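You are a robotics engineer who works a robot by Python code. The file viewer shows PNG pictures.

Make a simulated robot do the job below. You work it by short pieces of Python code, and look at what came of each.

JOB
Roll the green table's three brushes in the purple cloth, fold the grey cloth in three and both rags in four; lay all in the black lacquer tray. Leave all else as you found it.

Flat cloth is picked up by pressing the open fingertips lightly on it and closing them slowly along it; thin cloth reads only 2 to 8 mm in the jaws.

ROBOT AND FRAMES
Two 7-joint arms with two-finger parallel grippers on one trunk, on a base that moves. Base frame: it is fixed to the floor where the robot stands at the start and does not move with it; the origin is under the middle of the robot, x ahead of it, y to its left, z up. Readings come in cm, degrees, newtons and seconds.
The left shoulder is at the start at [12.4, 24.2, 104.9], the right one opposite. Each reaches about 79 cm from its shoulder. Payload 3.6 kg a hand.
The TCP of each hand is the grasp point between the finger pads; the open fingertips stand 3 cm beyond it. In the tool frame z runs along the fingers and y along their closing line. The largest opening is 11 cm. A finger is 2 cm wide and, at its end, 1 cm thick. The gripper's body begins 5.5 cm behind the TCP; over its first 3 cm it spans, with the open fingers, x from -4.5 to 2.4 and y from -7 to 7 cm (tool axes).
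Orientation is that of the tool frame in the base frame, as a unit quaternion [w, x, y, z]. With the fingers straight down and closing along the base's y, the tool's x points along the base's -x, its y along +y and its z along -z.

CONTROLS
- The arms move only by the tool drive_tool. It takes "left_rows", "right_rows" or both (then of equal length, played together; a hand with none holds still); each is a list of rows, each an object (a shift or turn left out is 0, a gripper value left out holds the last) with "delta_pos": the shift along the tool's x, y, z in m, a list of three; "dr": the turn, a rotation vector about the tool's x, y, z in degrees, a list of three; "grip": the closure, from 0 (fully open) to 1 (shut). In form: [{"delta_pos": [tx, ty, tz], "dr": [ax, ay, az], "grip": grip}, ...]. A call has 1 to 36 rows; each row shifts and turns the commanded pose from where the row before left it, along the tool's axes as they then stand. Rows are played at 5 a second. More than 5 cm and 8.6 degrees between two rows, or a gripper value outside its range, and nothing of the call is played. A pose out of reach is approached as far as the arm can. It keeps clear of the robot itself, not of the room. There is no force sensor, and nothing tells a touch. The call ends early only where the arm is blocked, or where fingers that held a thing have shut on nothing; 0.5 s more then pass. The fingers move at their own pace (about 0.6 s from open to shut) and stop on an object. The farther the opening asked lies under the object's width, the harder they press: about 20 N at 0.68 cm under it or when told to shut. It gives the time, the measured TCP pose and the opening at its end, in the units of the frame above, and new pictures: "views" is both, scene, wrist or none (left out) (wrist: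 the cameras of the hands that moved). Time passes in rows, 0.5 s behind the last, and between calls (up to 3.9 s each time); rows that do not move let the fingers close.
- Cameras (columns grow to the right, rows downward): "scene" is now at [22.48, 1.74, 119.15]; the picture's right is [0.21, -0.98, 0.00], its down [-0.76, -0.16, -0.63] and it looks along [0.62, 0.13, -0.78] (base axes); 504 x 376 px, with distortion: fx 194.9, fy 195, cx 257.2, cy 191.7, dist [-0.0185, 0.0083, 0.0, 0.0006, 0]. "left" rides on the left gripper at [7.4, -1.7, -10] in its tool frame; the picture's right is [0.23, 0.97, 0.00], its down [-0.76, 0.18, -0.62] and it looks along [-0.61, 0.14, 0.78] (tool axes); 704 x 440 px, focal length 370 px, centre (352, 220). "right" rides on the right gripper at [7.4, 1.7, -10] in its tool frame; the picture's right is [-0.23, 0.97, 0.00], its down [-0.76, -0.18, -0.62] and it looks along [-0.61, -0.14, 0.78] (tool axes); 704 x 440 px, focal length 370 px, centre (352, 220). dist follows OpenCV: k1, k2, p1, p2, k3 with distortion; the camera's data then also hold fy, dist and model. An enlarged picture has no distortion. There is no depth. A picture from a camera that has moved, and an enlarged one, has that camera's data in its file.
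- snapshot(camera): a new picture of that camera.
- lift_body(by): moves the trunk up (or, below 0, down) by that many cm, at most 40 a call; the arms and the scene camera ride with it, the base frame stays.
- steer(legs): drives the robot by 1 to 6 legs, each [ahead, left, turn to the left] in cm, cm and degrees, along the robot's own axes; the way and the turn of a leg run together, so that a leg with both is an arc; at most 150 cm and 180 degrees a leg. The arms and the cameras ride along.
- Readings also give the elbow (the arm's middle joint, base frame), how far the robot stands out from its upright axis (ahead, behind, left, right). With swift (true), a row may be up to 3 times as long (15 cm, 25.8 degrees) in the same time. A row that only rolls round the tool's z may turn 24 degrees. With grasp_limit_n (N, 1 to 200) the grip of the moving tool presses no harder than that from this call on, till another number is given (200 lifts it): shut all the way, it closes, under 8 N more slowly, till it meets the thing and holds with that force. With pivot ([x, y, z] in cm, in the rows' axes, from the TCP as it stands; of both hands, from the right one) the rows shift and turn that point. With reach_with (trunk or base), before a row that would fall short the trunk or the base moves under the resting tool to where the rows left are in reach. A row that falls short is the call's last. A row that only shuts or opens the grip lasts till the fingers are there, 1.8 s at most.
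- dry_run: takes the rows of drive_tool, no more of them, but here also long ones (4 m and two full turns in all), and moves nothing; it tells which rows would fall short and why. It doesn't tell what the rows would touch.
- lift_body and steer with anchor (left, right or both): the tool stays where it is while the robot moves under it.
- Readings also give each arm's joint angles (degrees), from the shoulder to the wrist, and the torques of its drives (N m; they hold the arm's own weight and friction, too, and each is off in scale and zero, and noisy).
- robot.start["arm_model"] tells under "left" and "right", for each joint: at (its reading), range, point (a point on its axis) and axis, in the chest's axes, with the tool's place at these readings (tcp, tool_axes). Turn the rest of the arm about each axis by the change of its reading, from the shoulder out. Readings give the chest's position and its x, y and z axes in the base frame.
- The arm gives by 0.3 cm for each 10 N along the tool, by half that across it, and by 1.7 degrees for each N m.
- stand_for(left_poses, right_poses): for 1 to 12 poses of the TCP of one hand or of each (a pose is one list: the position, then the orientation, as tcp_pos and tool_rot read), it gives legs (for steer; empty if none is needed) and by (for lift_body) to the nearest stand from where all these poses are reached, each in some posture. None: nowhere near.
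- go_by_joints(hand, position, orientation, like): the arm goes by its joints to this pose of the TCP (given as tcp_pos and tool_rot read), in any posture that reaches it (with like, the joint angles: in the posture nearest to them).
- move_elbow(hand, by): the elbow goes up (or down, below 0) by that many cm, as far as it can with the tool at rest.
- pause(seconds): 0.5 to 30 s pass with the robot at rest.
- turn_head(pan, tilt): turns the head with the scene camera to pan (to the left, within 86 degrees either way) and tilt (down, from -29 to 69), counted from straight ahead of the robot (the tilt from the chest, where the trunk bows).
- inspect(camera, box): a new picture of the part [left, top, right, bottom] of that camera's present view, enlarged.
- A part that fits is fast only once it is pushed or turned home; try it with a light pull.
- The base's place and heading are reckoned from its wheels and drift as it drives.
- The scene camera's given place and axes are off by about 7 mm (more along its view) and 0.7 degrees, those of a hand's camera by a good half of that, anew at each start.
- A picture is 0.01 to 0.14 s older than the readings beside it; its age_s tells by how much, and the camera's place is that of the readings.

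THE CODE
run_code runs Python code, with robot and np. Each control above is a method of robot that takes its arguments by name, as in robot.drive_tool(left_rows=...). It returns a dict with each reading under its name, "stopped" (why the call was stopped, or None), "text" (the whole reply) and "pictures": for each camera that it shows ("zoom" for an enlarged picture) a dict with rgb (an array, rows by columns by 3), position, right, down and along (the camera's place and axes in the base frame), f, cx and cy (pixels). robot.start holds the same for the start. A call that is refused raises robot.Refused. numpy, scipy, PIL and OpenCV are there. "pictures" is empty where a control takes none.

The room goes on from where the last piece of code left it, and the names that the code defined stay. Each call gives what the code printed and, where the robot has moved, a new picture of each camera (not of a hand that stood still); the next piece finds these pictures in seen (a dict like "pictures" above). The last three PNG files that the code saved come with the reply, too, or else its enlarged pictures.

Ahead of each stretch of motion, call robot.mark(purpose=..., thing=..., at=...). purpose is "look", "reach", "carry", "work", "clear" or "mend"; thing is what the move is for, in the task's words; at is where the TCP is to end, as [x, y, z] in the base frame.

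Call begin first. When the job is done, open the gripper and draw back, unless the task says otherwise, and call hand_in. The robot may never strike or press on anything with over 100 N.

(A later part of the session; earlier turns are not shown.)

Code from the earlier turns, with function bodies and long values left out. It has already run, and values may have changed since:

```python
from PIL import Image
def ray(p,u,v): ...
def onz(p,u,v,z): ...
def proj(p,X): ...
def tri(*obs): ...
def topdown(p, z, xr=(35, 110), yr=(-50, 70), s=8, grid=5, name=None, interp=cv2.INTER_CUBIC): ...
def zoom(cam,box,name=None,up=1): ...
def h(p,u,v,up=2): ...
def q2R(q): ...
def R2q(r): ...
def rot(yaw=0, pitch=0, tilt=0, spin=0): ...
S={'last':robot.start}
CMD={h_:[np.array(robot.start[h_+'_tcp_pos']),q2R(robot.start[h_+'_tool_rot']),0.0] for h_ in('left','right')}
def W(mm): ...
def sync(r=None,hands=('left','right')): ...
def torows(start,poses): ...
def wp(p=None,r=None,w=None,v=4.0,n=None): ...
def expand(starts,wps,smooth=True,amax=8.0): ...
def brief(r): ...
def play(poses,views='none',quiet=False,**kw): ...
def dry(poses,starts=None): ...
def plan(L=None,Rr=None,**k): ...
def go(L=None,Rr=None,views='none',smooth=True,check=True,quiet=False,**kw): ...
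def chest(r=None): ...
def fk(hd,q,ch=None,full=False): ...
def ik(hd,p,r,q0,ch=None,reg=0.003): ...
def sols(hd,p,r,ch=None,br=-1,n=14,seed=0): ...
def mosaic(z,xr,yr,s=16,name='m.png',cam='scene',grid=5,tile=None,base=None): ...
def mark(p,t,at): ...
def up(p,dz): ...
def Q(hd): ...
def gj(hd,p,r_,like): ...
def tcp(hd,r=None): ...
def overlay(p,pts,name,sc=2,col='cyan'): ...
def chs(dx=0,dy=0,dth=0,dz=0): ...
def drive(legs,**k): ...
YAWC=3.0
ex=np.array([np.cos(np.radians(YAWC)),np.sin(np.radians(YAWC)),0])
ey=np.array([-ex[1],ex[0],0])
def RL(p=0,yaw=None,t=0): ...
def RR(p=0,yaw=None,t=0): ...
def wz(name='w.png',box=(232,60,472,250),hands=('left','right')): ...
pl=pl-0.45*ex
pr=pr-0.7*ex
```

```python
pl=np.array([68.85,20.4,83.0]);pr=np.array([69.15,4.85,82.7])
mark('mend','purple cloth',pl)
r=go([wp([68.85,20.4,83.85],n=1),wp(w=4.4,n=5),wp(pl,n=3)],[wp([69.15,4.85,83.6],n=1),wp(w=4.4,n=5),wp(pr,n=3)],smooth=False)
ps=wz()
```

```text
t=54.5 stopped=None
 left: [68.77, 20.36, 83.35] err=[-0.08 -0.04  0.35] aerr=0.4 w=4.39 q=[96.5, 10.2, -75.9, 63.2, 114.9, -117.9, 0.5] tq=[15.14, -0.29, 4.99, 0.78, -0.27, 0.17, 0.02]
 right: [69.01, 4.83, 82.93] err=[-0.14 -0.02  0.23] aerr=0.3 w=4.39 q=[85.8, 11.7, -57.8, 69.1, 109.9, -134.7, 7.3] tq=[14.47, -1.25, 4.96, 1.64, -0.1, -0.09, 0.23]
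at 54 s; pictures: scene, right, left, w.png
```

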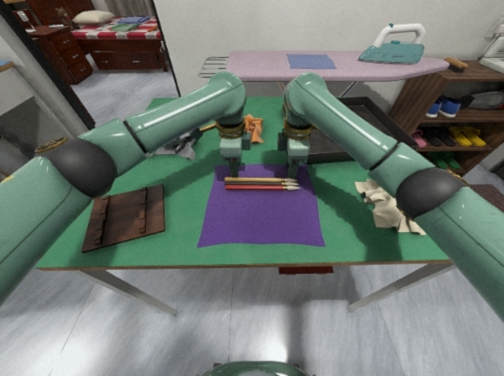

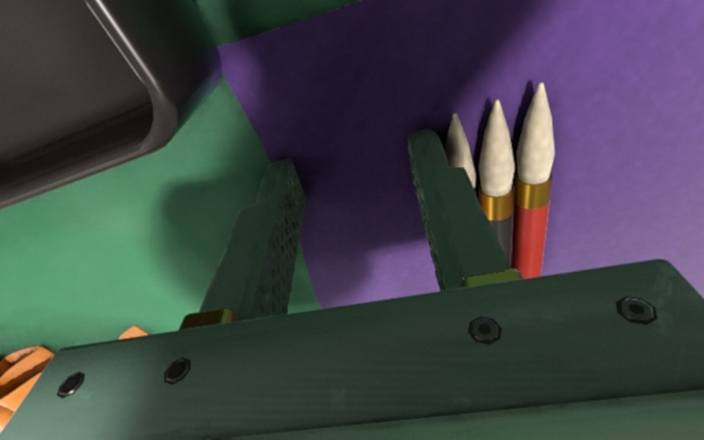

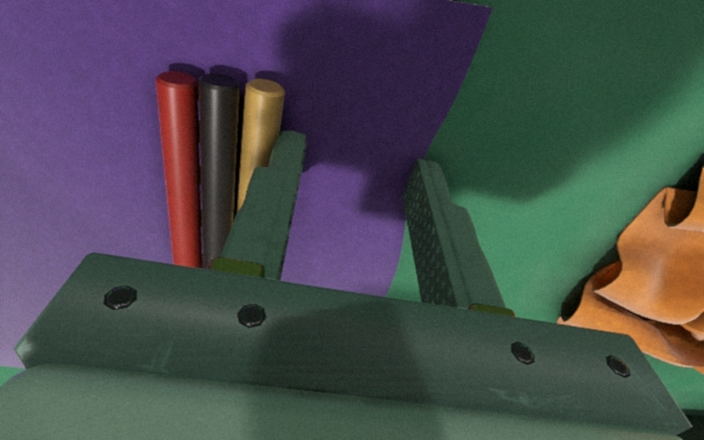

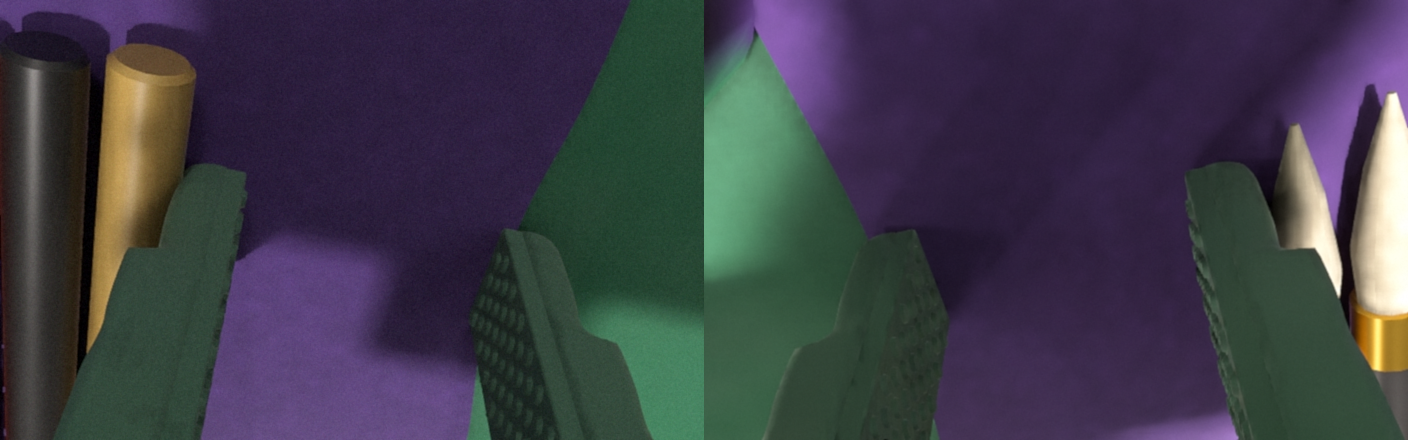

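```python
pl=np.array([68.6,20.4,82.95]);pr=np.array([69.15,4.85,82.45])
r=go([wp([68.85,20.4,83.65],n=1),wp([68.6,20.4,83.65],w=3.9,n=2),wp(pl,n=2)],[wp(up(pr,0.15),n=1),wp(n=2),wp(pr,n=2)],smooth=False)
mark('work','purple cloth',pl)
r=go([wp(w=2.0,n=5)],[wp(w=2.2,n=5)],smooth=False)
ps=wz()
```

```text
t=55.7 stopped=None
 left: [68.47, 20.34, 83.34] err=[-0.13 -0.06  0.39] aerr=0.5 w=3.78 q=[96.4, 10.6, -76.1, 64.3, 115.0, -117.9, 1.2] tq=[14.29, -0.46, 4.97, 1.0, -0.03, 0.1, 0.01]
 right: [69.01, 4.83, 82.92] err=[-0.14 -0.02  0.47] aerr=0.4 w=4.41 q=[85.8, 11.5, -57.8, 68.7, 109.8, -134.7, 7.0] tq=[11.79, -1.68, 4.01, 0.93, -0.16, 0.12, 0.2]
STOPPED clock: 58.5
left_tcp_pos: [68.56, 20.31, 83.35]
left_tool_rot: [0.003, 0.689, 0.725, 0.001]
left_grip_width: 1.83
left_joint angles: [96.5, 10.6, -76.1, 64.4, 115.2, -118.0, 1.3]
left_joint torques: [16.65, 0.02, 6.15, 1.21, -0.12, -0.01, 0.03]
left_elbow: [47.32, 39.99, 100.0]
right_tcp_pos: [69.12, 4.9, 82.94]
right_tool_rot: [0.0, 0.724, -0.69, 0.001]
right_grip_width: 2.09
right_joint angles: [86.2, 11.4, -58.1, 68.6, 110.1, -134.9, 7.6]
right_joint torques: [14.09, -1.0, 5.34, 2.09, -0.08, 0.08, 0.2]
right_elbow: [49.1, -14.99, 95.37]
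left joints allow a turn about the tool's z of: [180.0, -200.0]
right joints allow a turn about the tool's z of: [200.0, -190.0]
trunk travel left (down, up): [-16.8, 59.5]
robot x, y, heading: [5.65, 10.7, 3.1]
stands out: [69.0, 32.0, 34.0, 36.0]
chest position: [16.16, 11.13, 105.45]
chest axes: [[0.9554, 0.053, -0.2905], [-0.0553, 0.9985, 0.0001], [0.29, 0.016, 0.9569]]
head pan, tilt: [0.0, 50.0]
stopped in row 5 (left hand): the held thing left the tool; the commanded pose is now the measured one
Traceback (most recent call last):
  File "code31", line 5, in <module>
    r=go([wp(w=2.0,n=5)],[wp(w=2.2,n=5)],smooth=False)
  File "code6", line 64, in go
    return play(ps,views=views,quiet=quiet,**kw)
  File "code6", line 46, in play
    print('STOPPED',r['text']); sync(r,poses.keys()); raise RuntimeError('stopped')
                                                      ^^^^^^^^^^^^^^^^^^^^^^^^^^^^^
RuntimeError: stopped
at 58 s; pictures: scene, right, left
```

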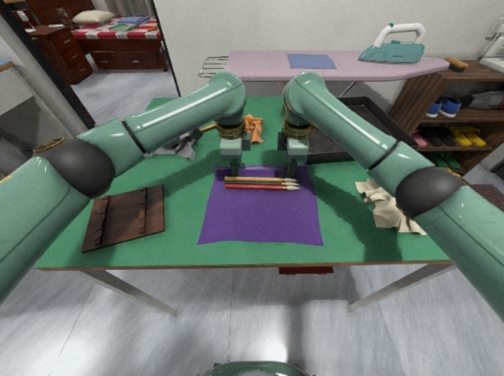

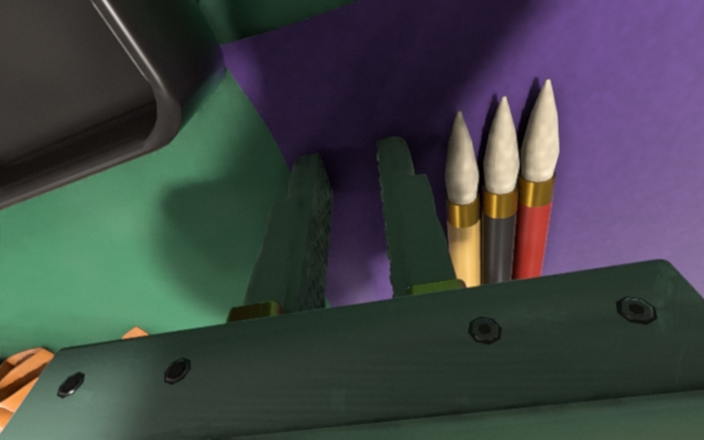

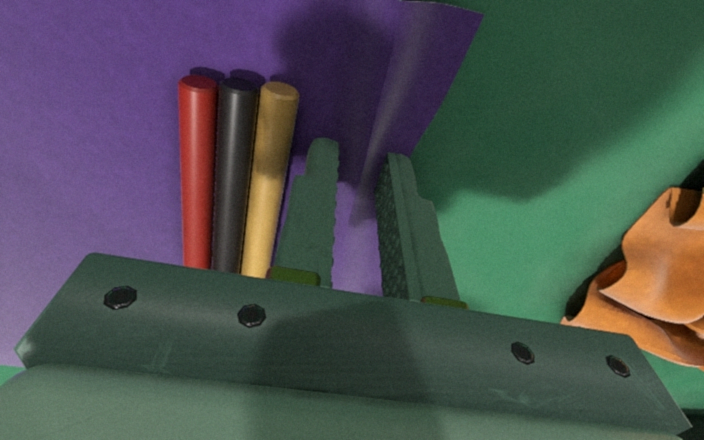

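```python
ps=wz(box=(232,40,472,290))
z=zoom('scene',[205,140,325,215],'a.png',2)
```

```text
at 58 s; pictures: w.png, a.png
```

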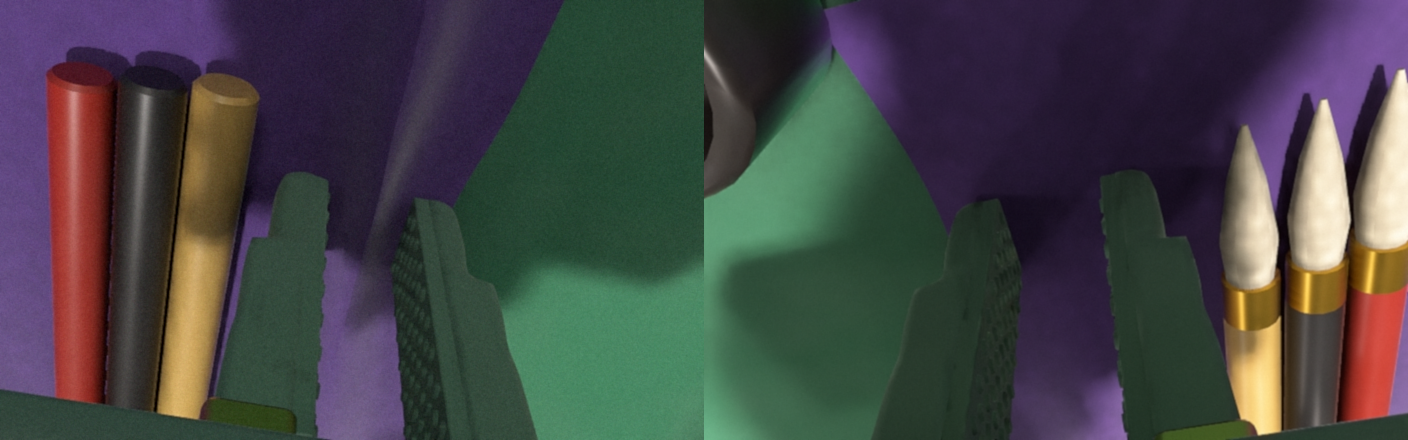

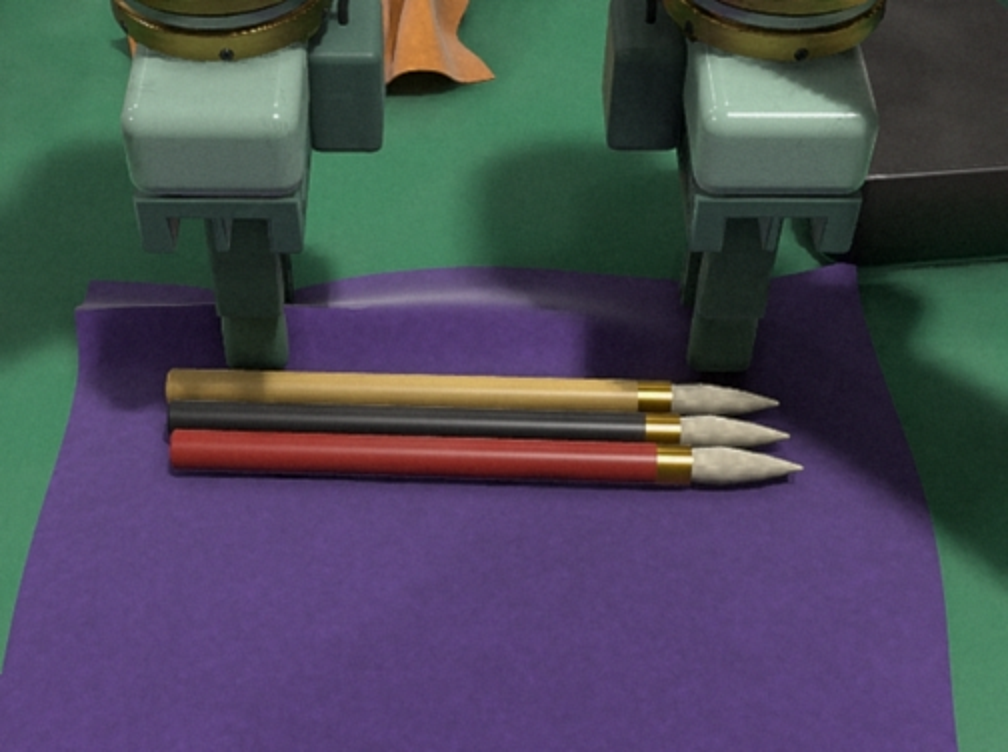

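```python
pl=np.array([68.56,20.35,83.0]);pr=np.array([69.12,4.88,82.5])
try:
    r=go([wp(pl,n=1),wp(w=0.6,n=2),wp(w=0,n=2),wp(n=1)],[wp(pr,n=1),wp(w=1.7,n=2),wp(w=0.6,n=2),wp(w=0,n=1)],smooth=False)
except RuntimeError as e: print(e)
ps=wz(box=(232,40,472,290))
z=zoom('scene',[205,140,325,215],'a.png',2)
```

```text
STOPPED clock: 60.5
left_tcp_pos: [68.55, 20.3, 83.35]
left_tool_rot: [0.004, 0.69, 0.724, -0.002]
left_grip_width: 0.26
left_joint angles: [96.5, 10.7, -75.9, 64.4, 115.3, -118.0, 1.1]
left_joint torques: [16.64, 0.37, 5.94, 0.95, -0.35, -0.14, 0.05]
left_elbow: [47.29, 40.1, 100.01]
right_tcp_pos: [69.13, 4.94, 82.93]
right_tool_rot: [-0.001, 0.725, -0.688, 0.0]
right_grip_width: 0.88
right_joint angles: [86.1, 11.5, -58.0, 68.7, 109.9, -134.6, 7.3]
right_joint torques: [14.15, -1.24, 5.47, 1.45, -0.12, 0.04, 0.18]
right_elbow: [49.11, -15.0, 95.3]
left joints allow a turn about the tool's z of: [180.0, -200.0]
right joints allow a turn about the tool's z of: [180.0, -190.0]
trunk travel left (down, up): [-16.8, 59.5]
robot x, y, heading: [5.65, 10.7, 3.1]
stands out: [69.0, 32.0, 34.0, 36.0]
chest position: [16.16, 11.13, 105.44]
chest axes: [[0.9554, 0.0531, -0.2905], [-0.0555, 0.9985, 0.0001], [0.2901, 0.016, 0.9569]]
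head pan, tilt: [0.0, 50.0]
stopped in row 4 (left hand): the held thing left the tool; the commanded pose is now the measured one
stopped
at 61 s; pictures: scene, right, left, w.png, a.png
```

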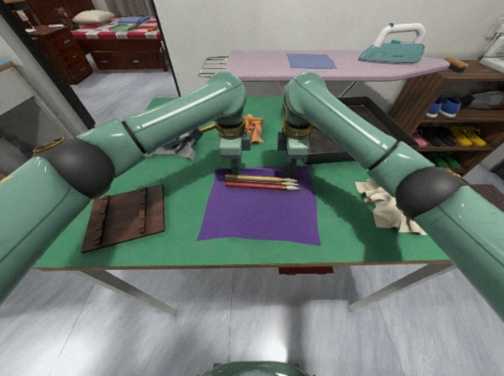

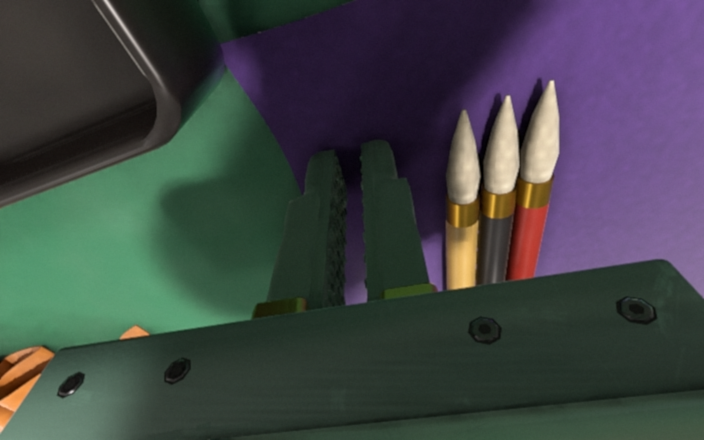

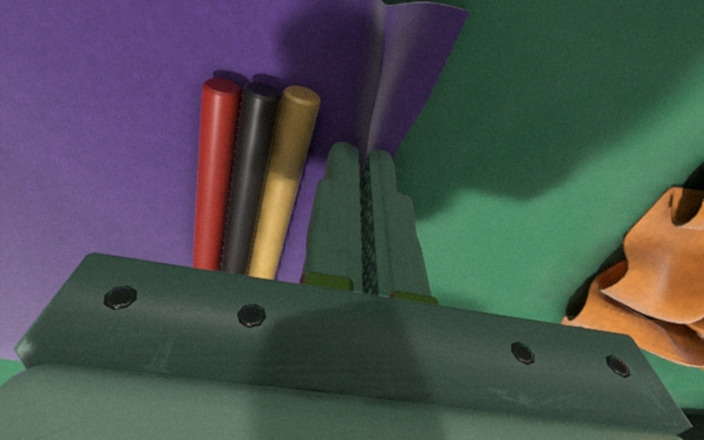

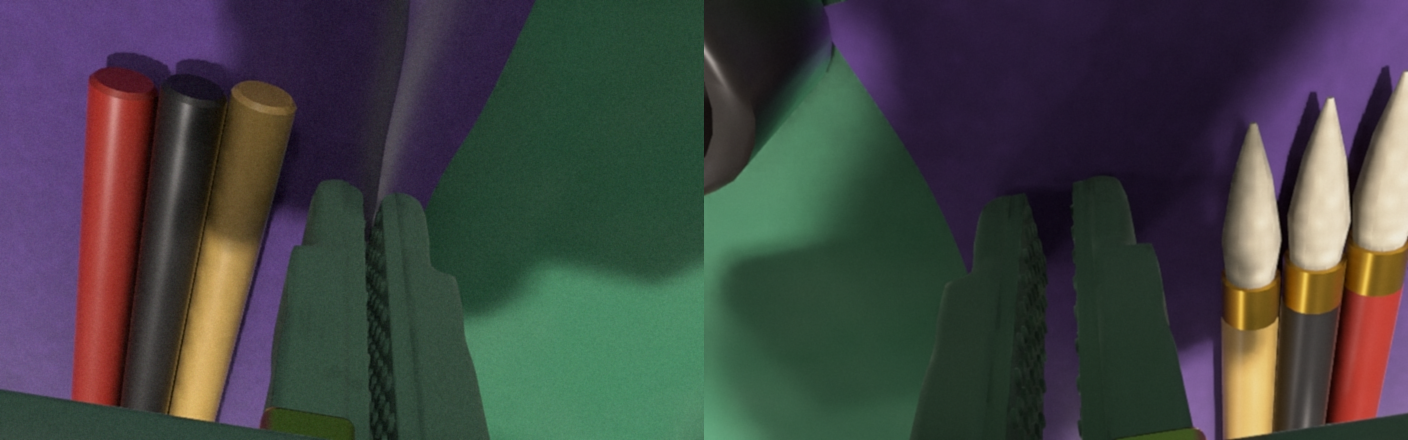

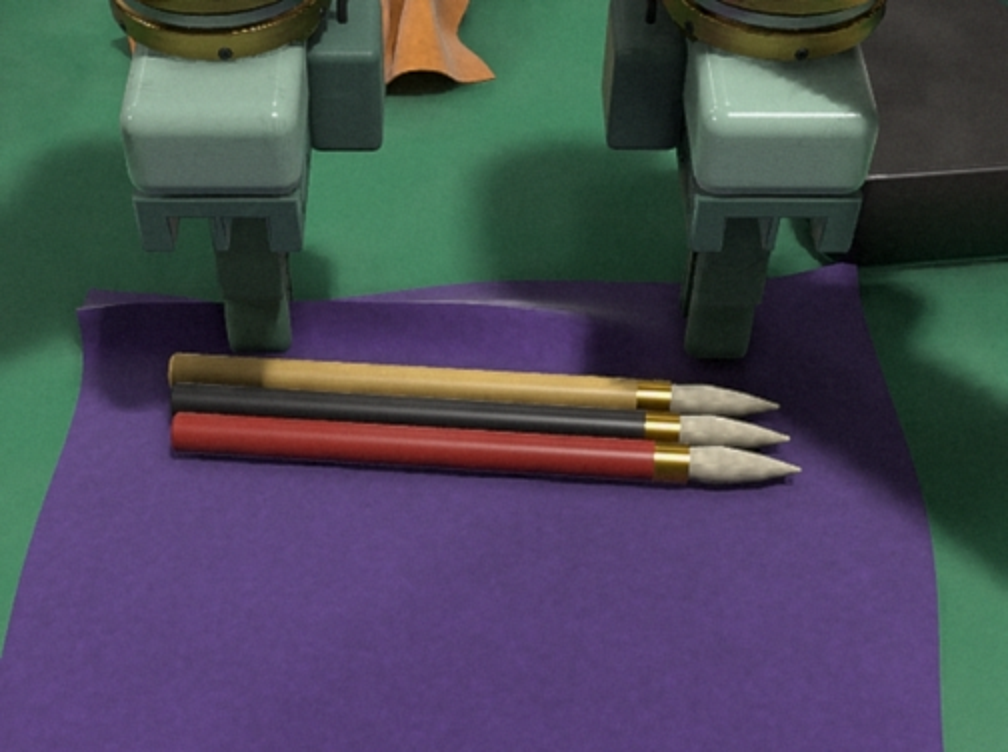

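```python
CMD['right'][2]=W(0.9)
mark('mend','purple cloth',[69,6.3,83.6])
r=go([wp(n=2),wp([68.0,20.3,84.6],n=5)],[wp([69.13,4.94,83.9],n=2),wp([68.7,6.3,84.1],w=4.0,n=5)],smooth=False)
ps=wz(box=(232,40,472,290))
z=zoom('scene',[205,140,325,215],'a.png',2)
```

```text
t=62.5 stopped=None
 left: [68.08, 20.27, 84.49] err=[ 0.08 -0.03 -0.11] aerr=0.0 w=0.2 q=[97.6, 11.5, -76.2, 66.4, 117.4, -119.2, 3.1] tq=[17.43, 0.43, 6.59, 1.01, -0.07, -0.13, 0.0]
 right: [68.74, 6.31, 84.02] err=[ 0.04  0.01 -0.08] aerr=0.1 w=4.06 q=[87.8, 10.1, -59.2, 68.5, 112.0, -135.4, 9.8] tq=[15.19, -1.2, 5.66, 1.9, -0.05, -0.05, 0.17]
at 62 s; pictures: scene, right, left, w.png, a.png
```

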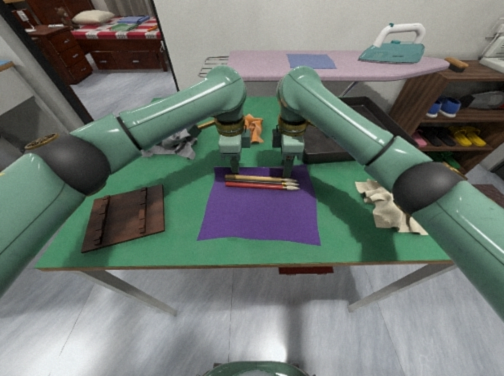

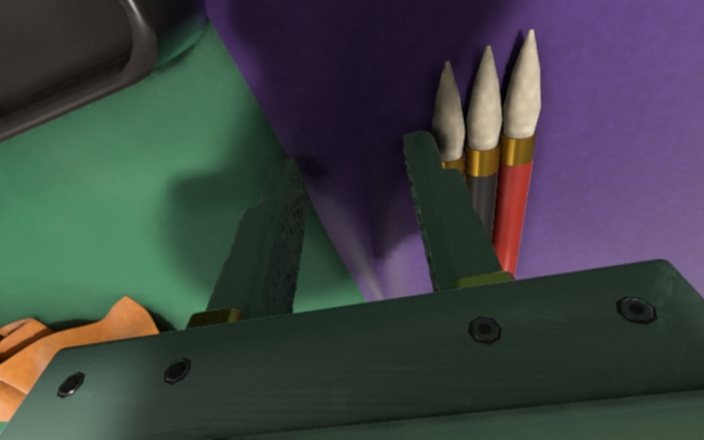

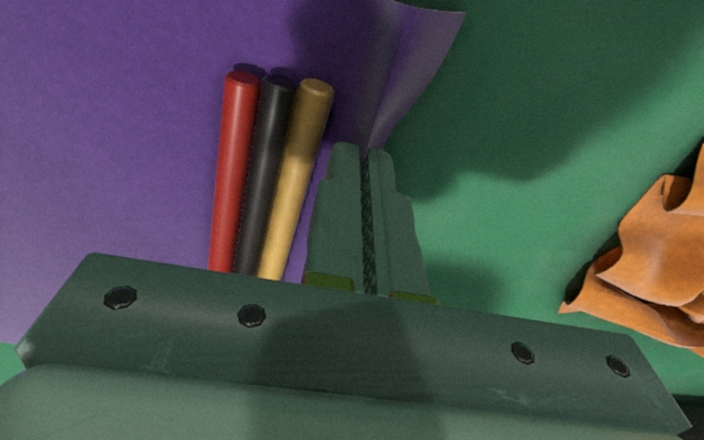

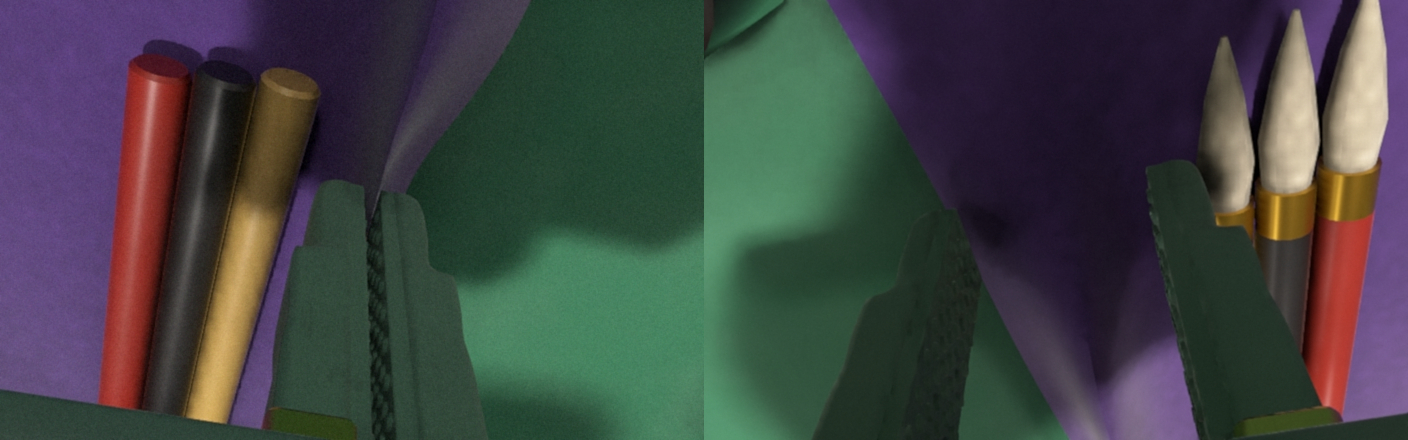

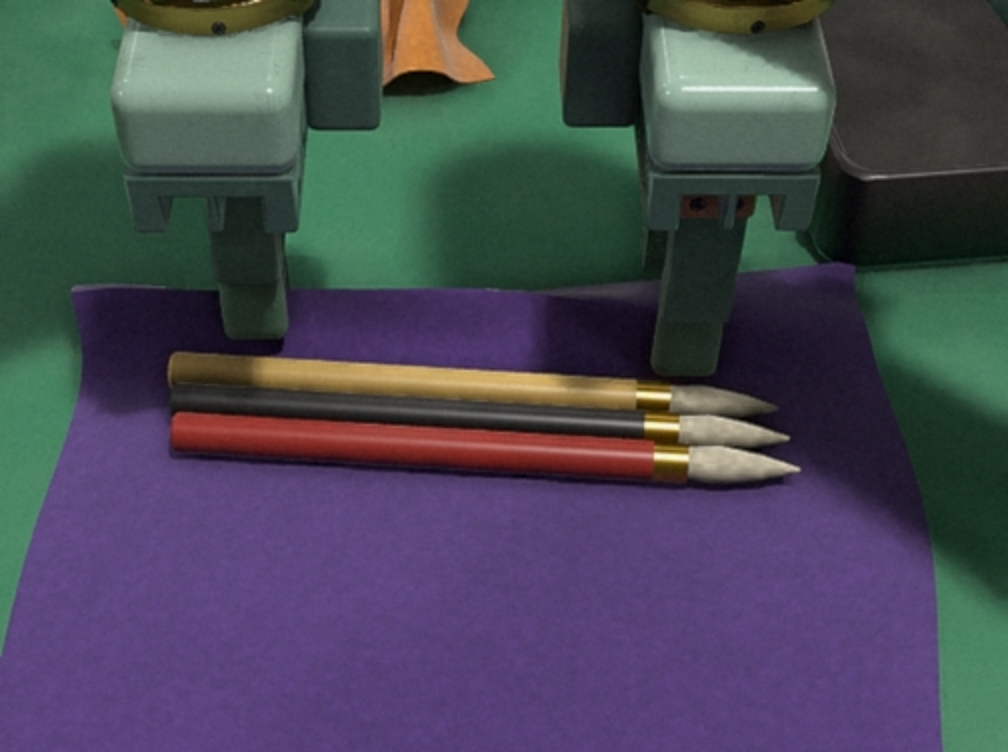

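```python
def trygo(*a,**k):
    try: return go(*a,**k)
    except RuntimeError as e:
        if 'stopped' not in str(e): raise
        return S['last']
_play=play
pr=np.array([68.4,6.4,82.6])
mark('work','purple cloth',pr)
r=trygo(None,[wp(up(pr,1.1),w=3.5,n=1),wp(pr,n=2),wp(w=0,n=8)],smooth=False)
ps=wz(box=(232,40,472,290))
z=zoom('scene',[205,140,325,215],'a.png',2)
```

```text
t=70.6 stopped=None
 left: [68.02, 20.28, 84.51] err=[ 0.02 -0.02 -0.09] aerr=0.0 w=0.2 q=[97.6, 11.5, -76.2, 66.4, 117.4, -119.2, 3.1] tq=[17.9, 0.72, 6.47, 1.18, -0.12, -0.14, 0.08]
 right: [68.45, 6.44, 82.94] err=[0.05 0.04 0.34] aerr=0.6 w=0.39 q=[86.2, 10.3, -59.0, 69.5, 109.7, -133.8, 8.5] tq=[10.73, -1.22, 3.27, 0.8, 0.13, 0.19, 0.21]
at 71 s; pictures: scene, right, w.png, a.png
```

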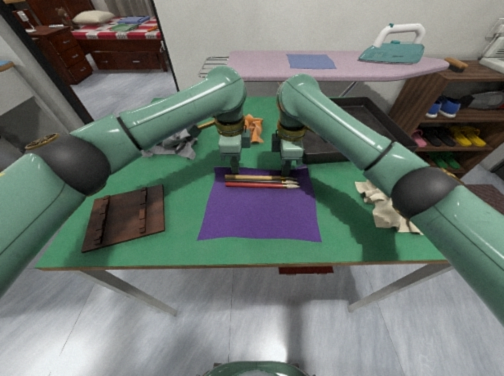

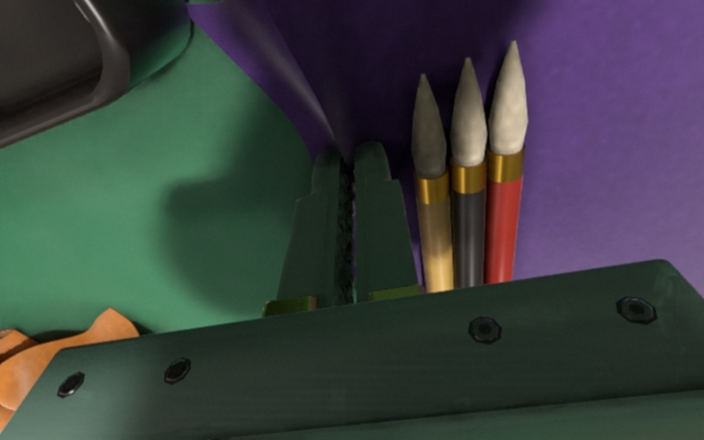

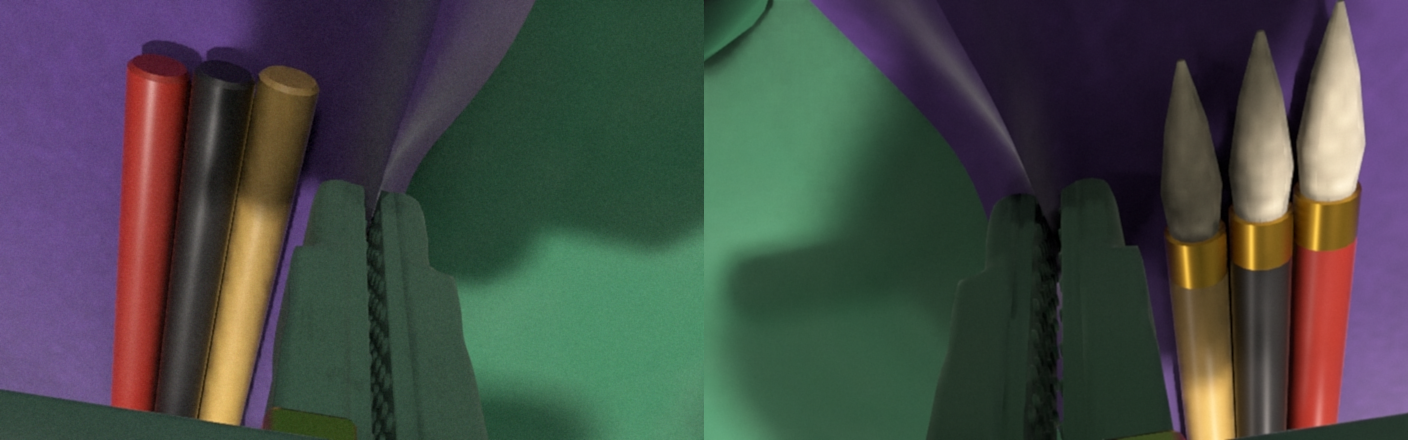

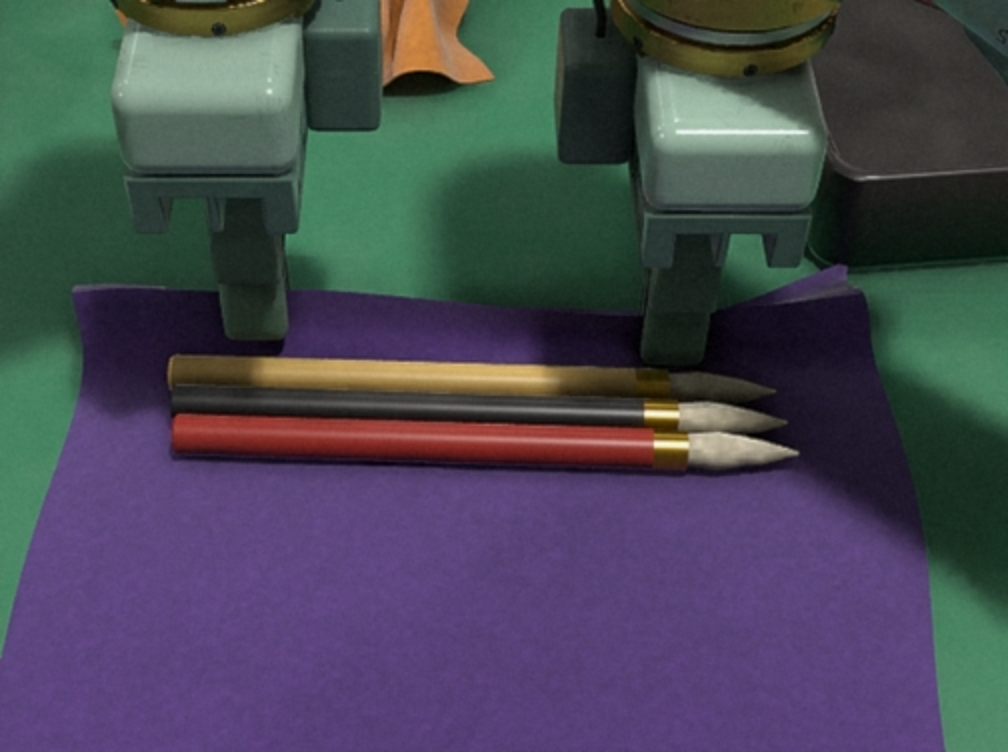

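```python
ZS=79.55
def uv_(p): return np.array([np.dot(p,ex),np.dot(p,ey)])
for hd,px,dz in(('left',(255,340),1.17),('right',(673,366),0.0)):
    p,m=tcp(hd);t=p+m.apply([0,0,3])-ex*(S['last'][hd+'_grip_width']/2+0.85)
    print(hd,uv_(onz(*h(z,*px),ZS+0.05+dz)),uv_(t))
ZT={'left':80.28,'right':79.87}
OFF={'left':np.zeros(3),'right':-0.45*ex}
def T(hd,u,v,hh,pitch=0,w=None,d=3.0,r=None,**k):
    r_=r if r is not None else (RL if hd=='left' else RR)(pitch)
    p=u*ex+v*ey+OFF[hd];p[2]=ZT[hd]+hh
    return wp(p-d*r_.apply([0,0,1]),r_,w,**k)
def where(hd,d=3.0):
    p,m=tcp(hd);t=p+m.apply([0,0,d]);return np.r_[uv_(t-OFF[hd]),t[2]-ZT[hd]]
print(where('left'),where('right'))
vL,vR=where('left')[1],where('right')[1]
def both(seq,**k):
    return go([T('left',u,vL,hh,pt,w,n=n) for u,hh,pt,w,n in seq],[T('right',u,vR,hh,pt,w,n=n) for u,hh,pt,w,n in seq],**k)
mark('work','purple cloth',[63.5,20,85.5])
r=both([(68.8,1.5,0,None,2),(67.7,2.4,5,None,2),(65.3,2.6,20,None,3)])
ps=wz(box=(202,10,502,260))
z=zoom('scene',[195,140,325,237],'a.png',2)
```

```text
left [68.02 16.58] [68.05 16.67]
right [68.    2.45] [67.67  2.87]
[69.   16.67  1.23] [69.17  2.87  0.07]
t=72.5 stopped=None
 left: [63.4, 20.05, 85.58] err=[ 0.09  0.04 -0.12] aerr=0.3 w=0.2 q=[96.4, 22.3, -79.6, 99.9, 99.4, -113.2, 21.5] tq=[15.18, 0.01, 7.72, 1.02, -0.28, -0.17, 0.0]
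 right: [63.64, 6.24, 85.12] err=[ 0.05  0.04 -0.17] aerr=0.2 w=0.2 q=[81.5, 20.2, -62.0, 102.5, 98.1, -132.4, 24.6] tq=[13.41, -1.6, 6.63, 1.61, -0.07, -0.05, 0.3]
at 73 s; pictures: scene, right, left, w.png, a.png
```

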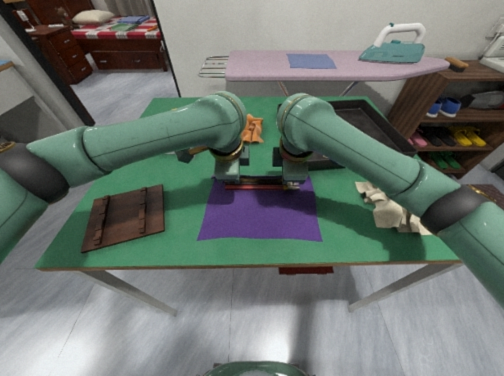

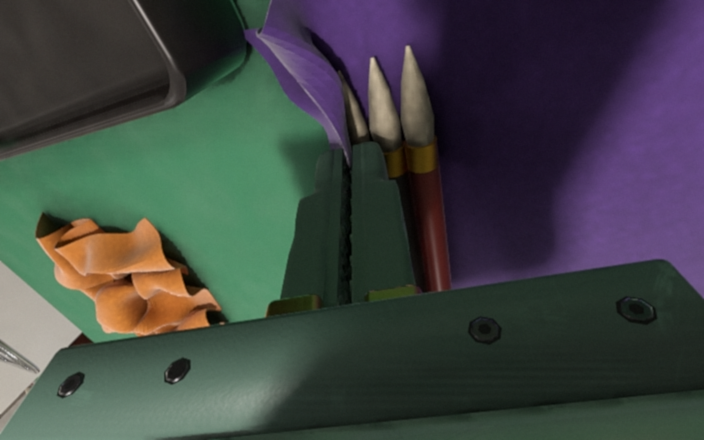

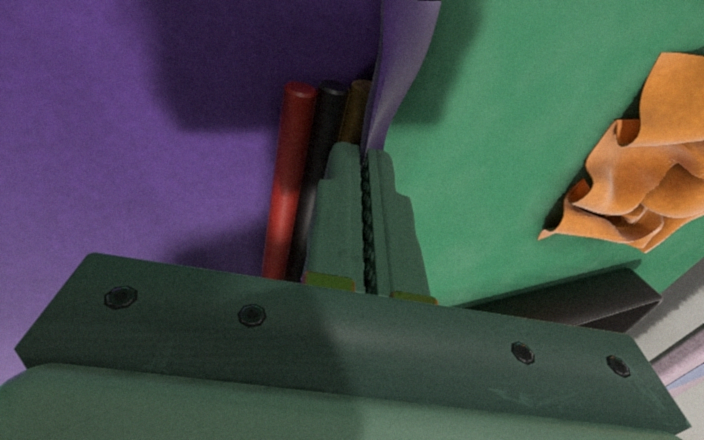

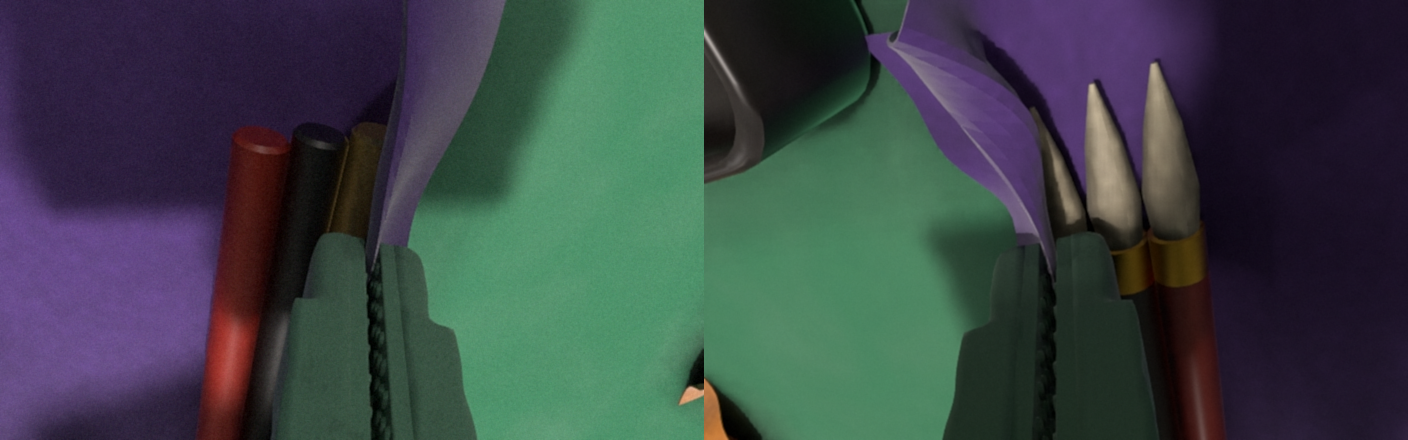

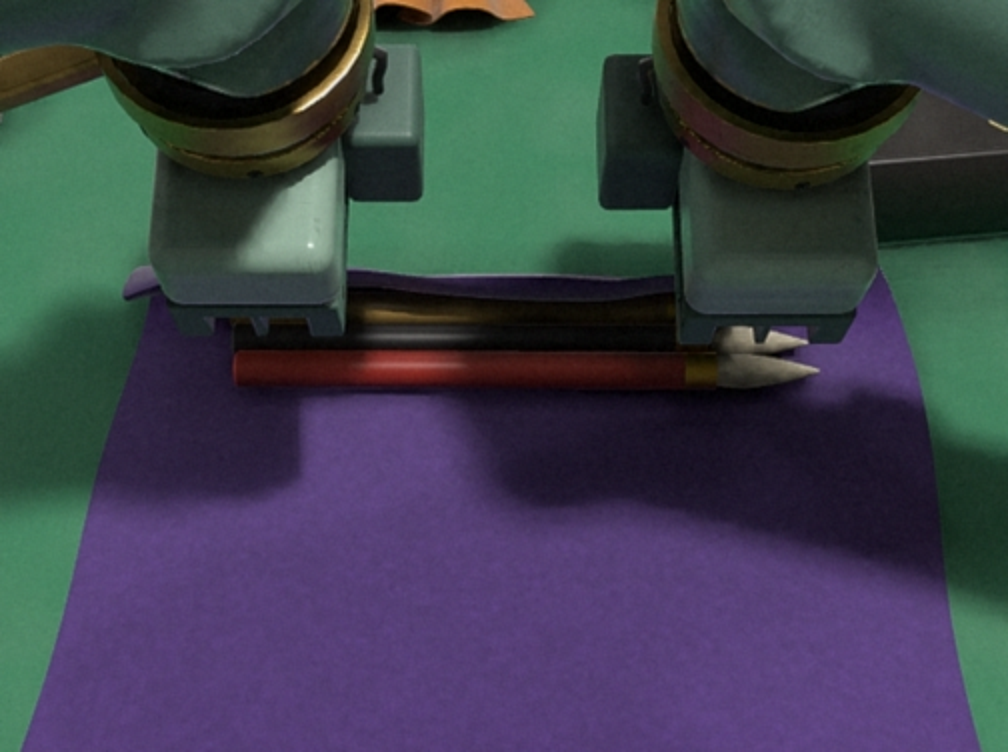

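```python
zc=zoom('right',[215,0,375,100],'b.png',1)
mark('work','purple cloth',[58,20,84.3])
r=both([(62.8,2.4,36,None,3),(61.0,2.0,48,None,3)])
ps=wz(box=(152,0,552,250))
z=zoom('scene',[195,140,325,237],'a.png',2)
```

```text
t=74.5 stopped=None
 left: [57.85, 19.72, 84.15] err=[ 0.03  0.   -0.14] aerr=0.3 w=0.2 q=[91.0, 25.8, -91.2, 125.9, 67.7, -122.2, 47.4] tq=[12.73, 0.01, 6.81, 1.64, -0.64, -0.48, 0.0]
 right: [58.2, 5.96, 83.76] err=[ 0.11  0.05 -0.12] aerr=0.2 w=0.2 q=[71.3, 25.8, -72.7, 127.8, 62.3, -131.9, 35.8] tq=[9.62, -1.68, 5.83, 2.16, -0.52, -0.1, 0.15]
at 75 s; pictures: scene, right, left, b.png, w.png, a.png
```

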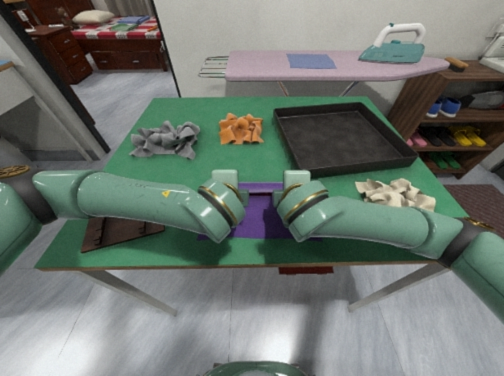

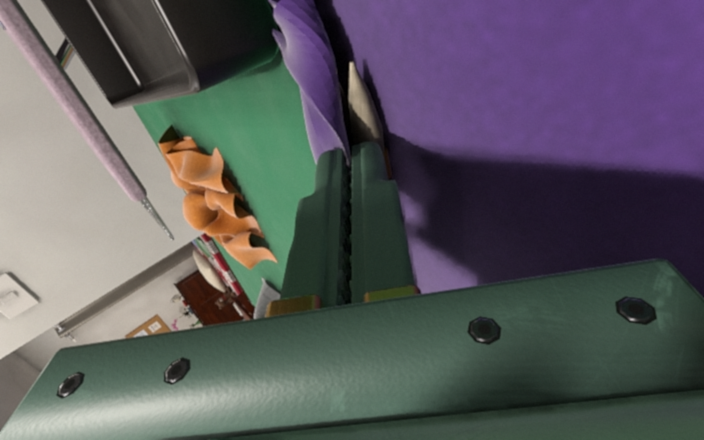

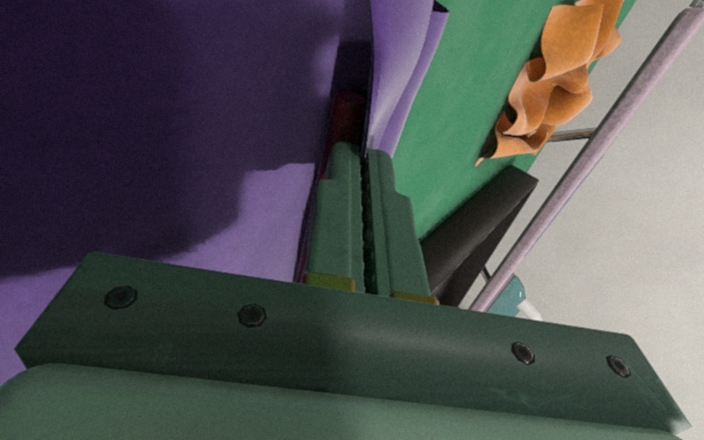

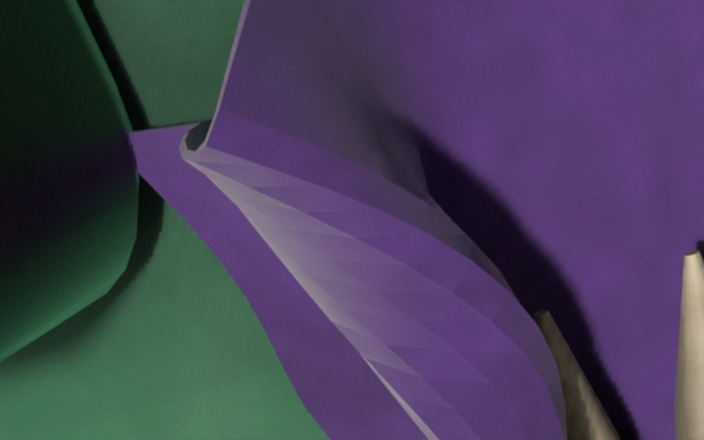

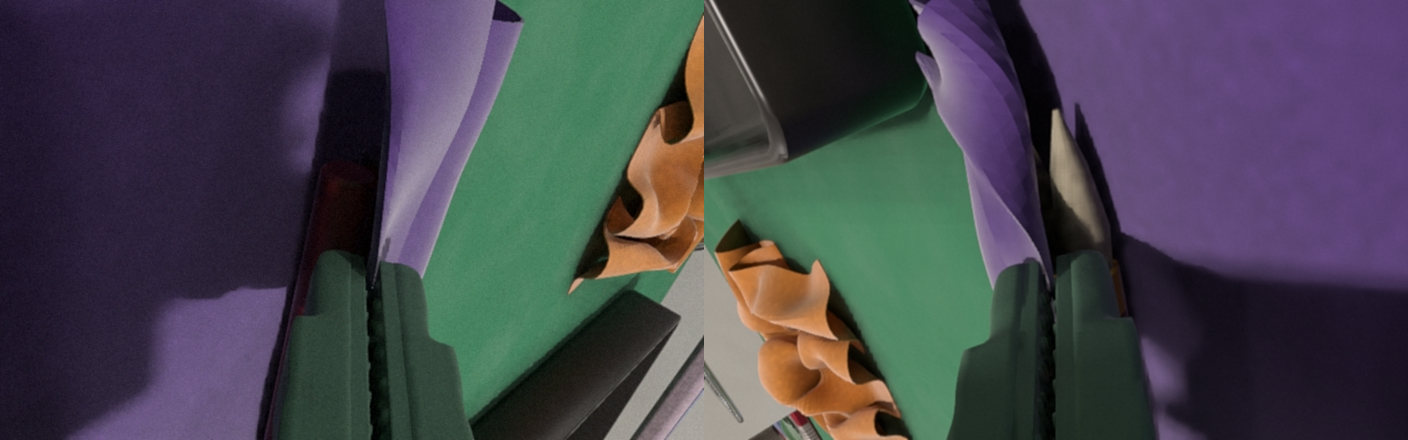

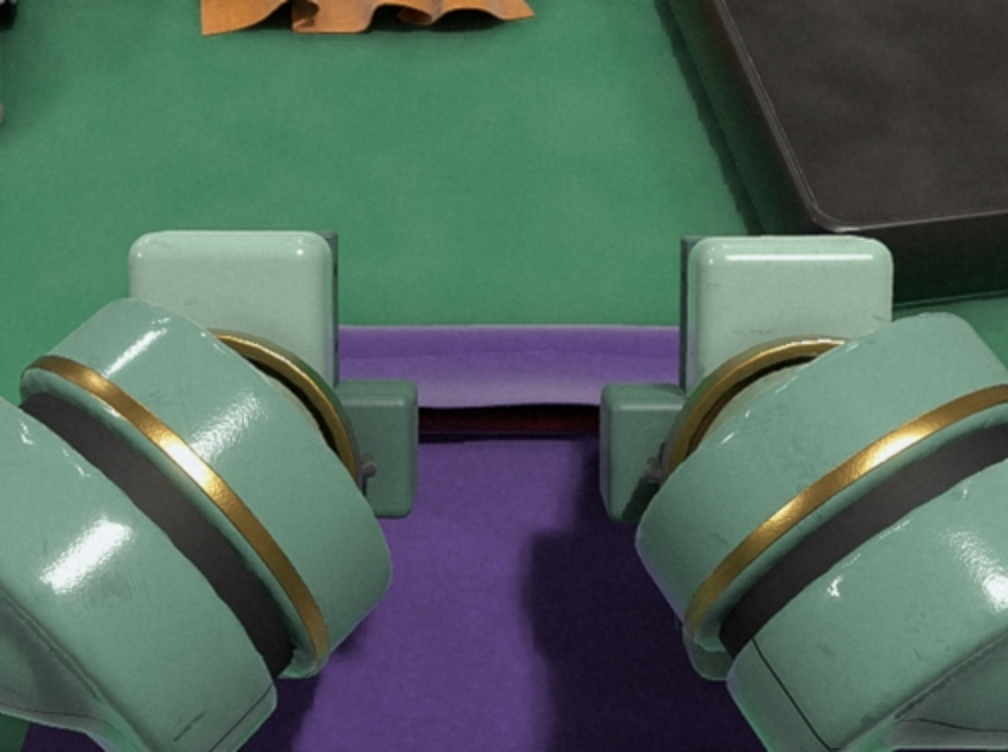

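```python
mosaic(79.55,(58,125),(-45,22),s=14,name='m.png',tile=130)
zc=zoom('right',[230,0,370,88],'b.png',2)
zt=zoom('scene',[280,140,350,192],'a.png',2)
```

```text
at 75 s; pictures: m.png, b.png, a.png
```

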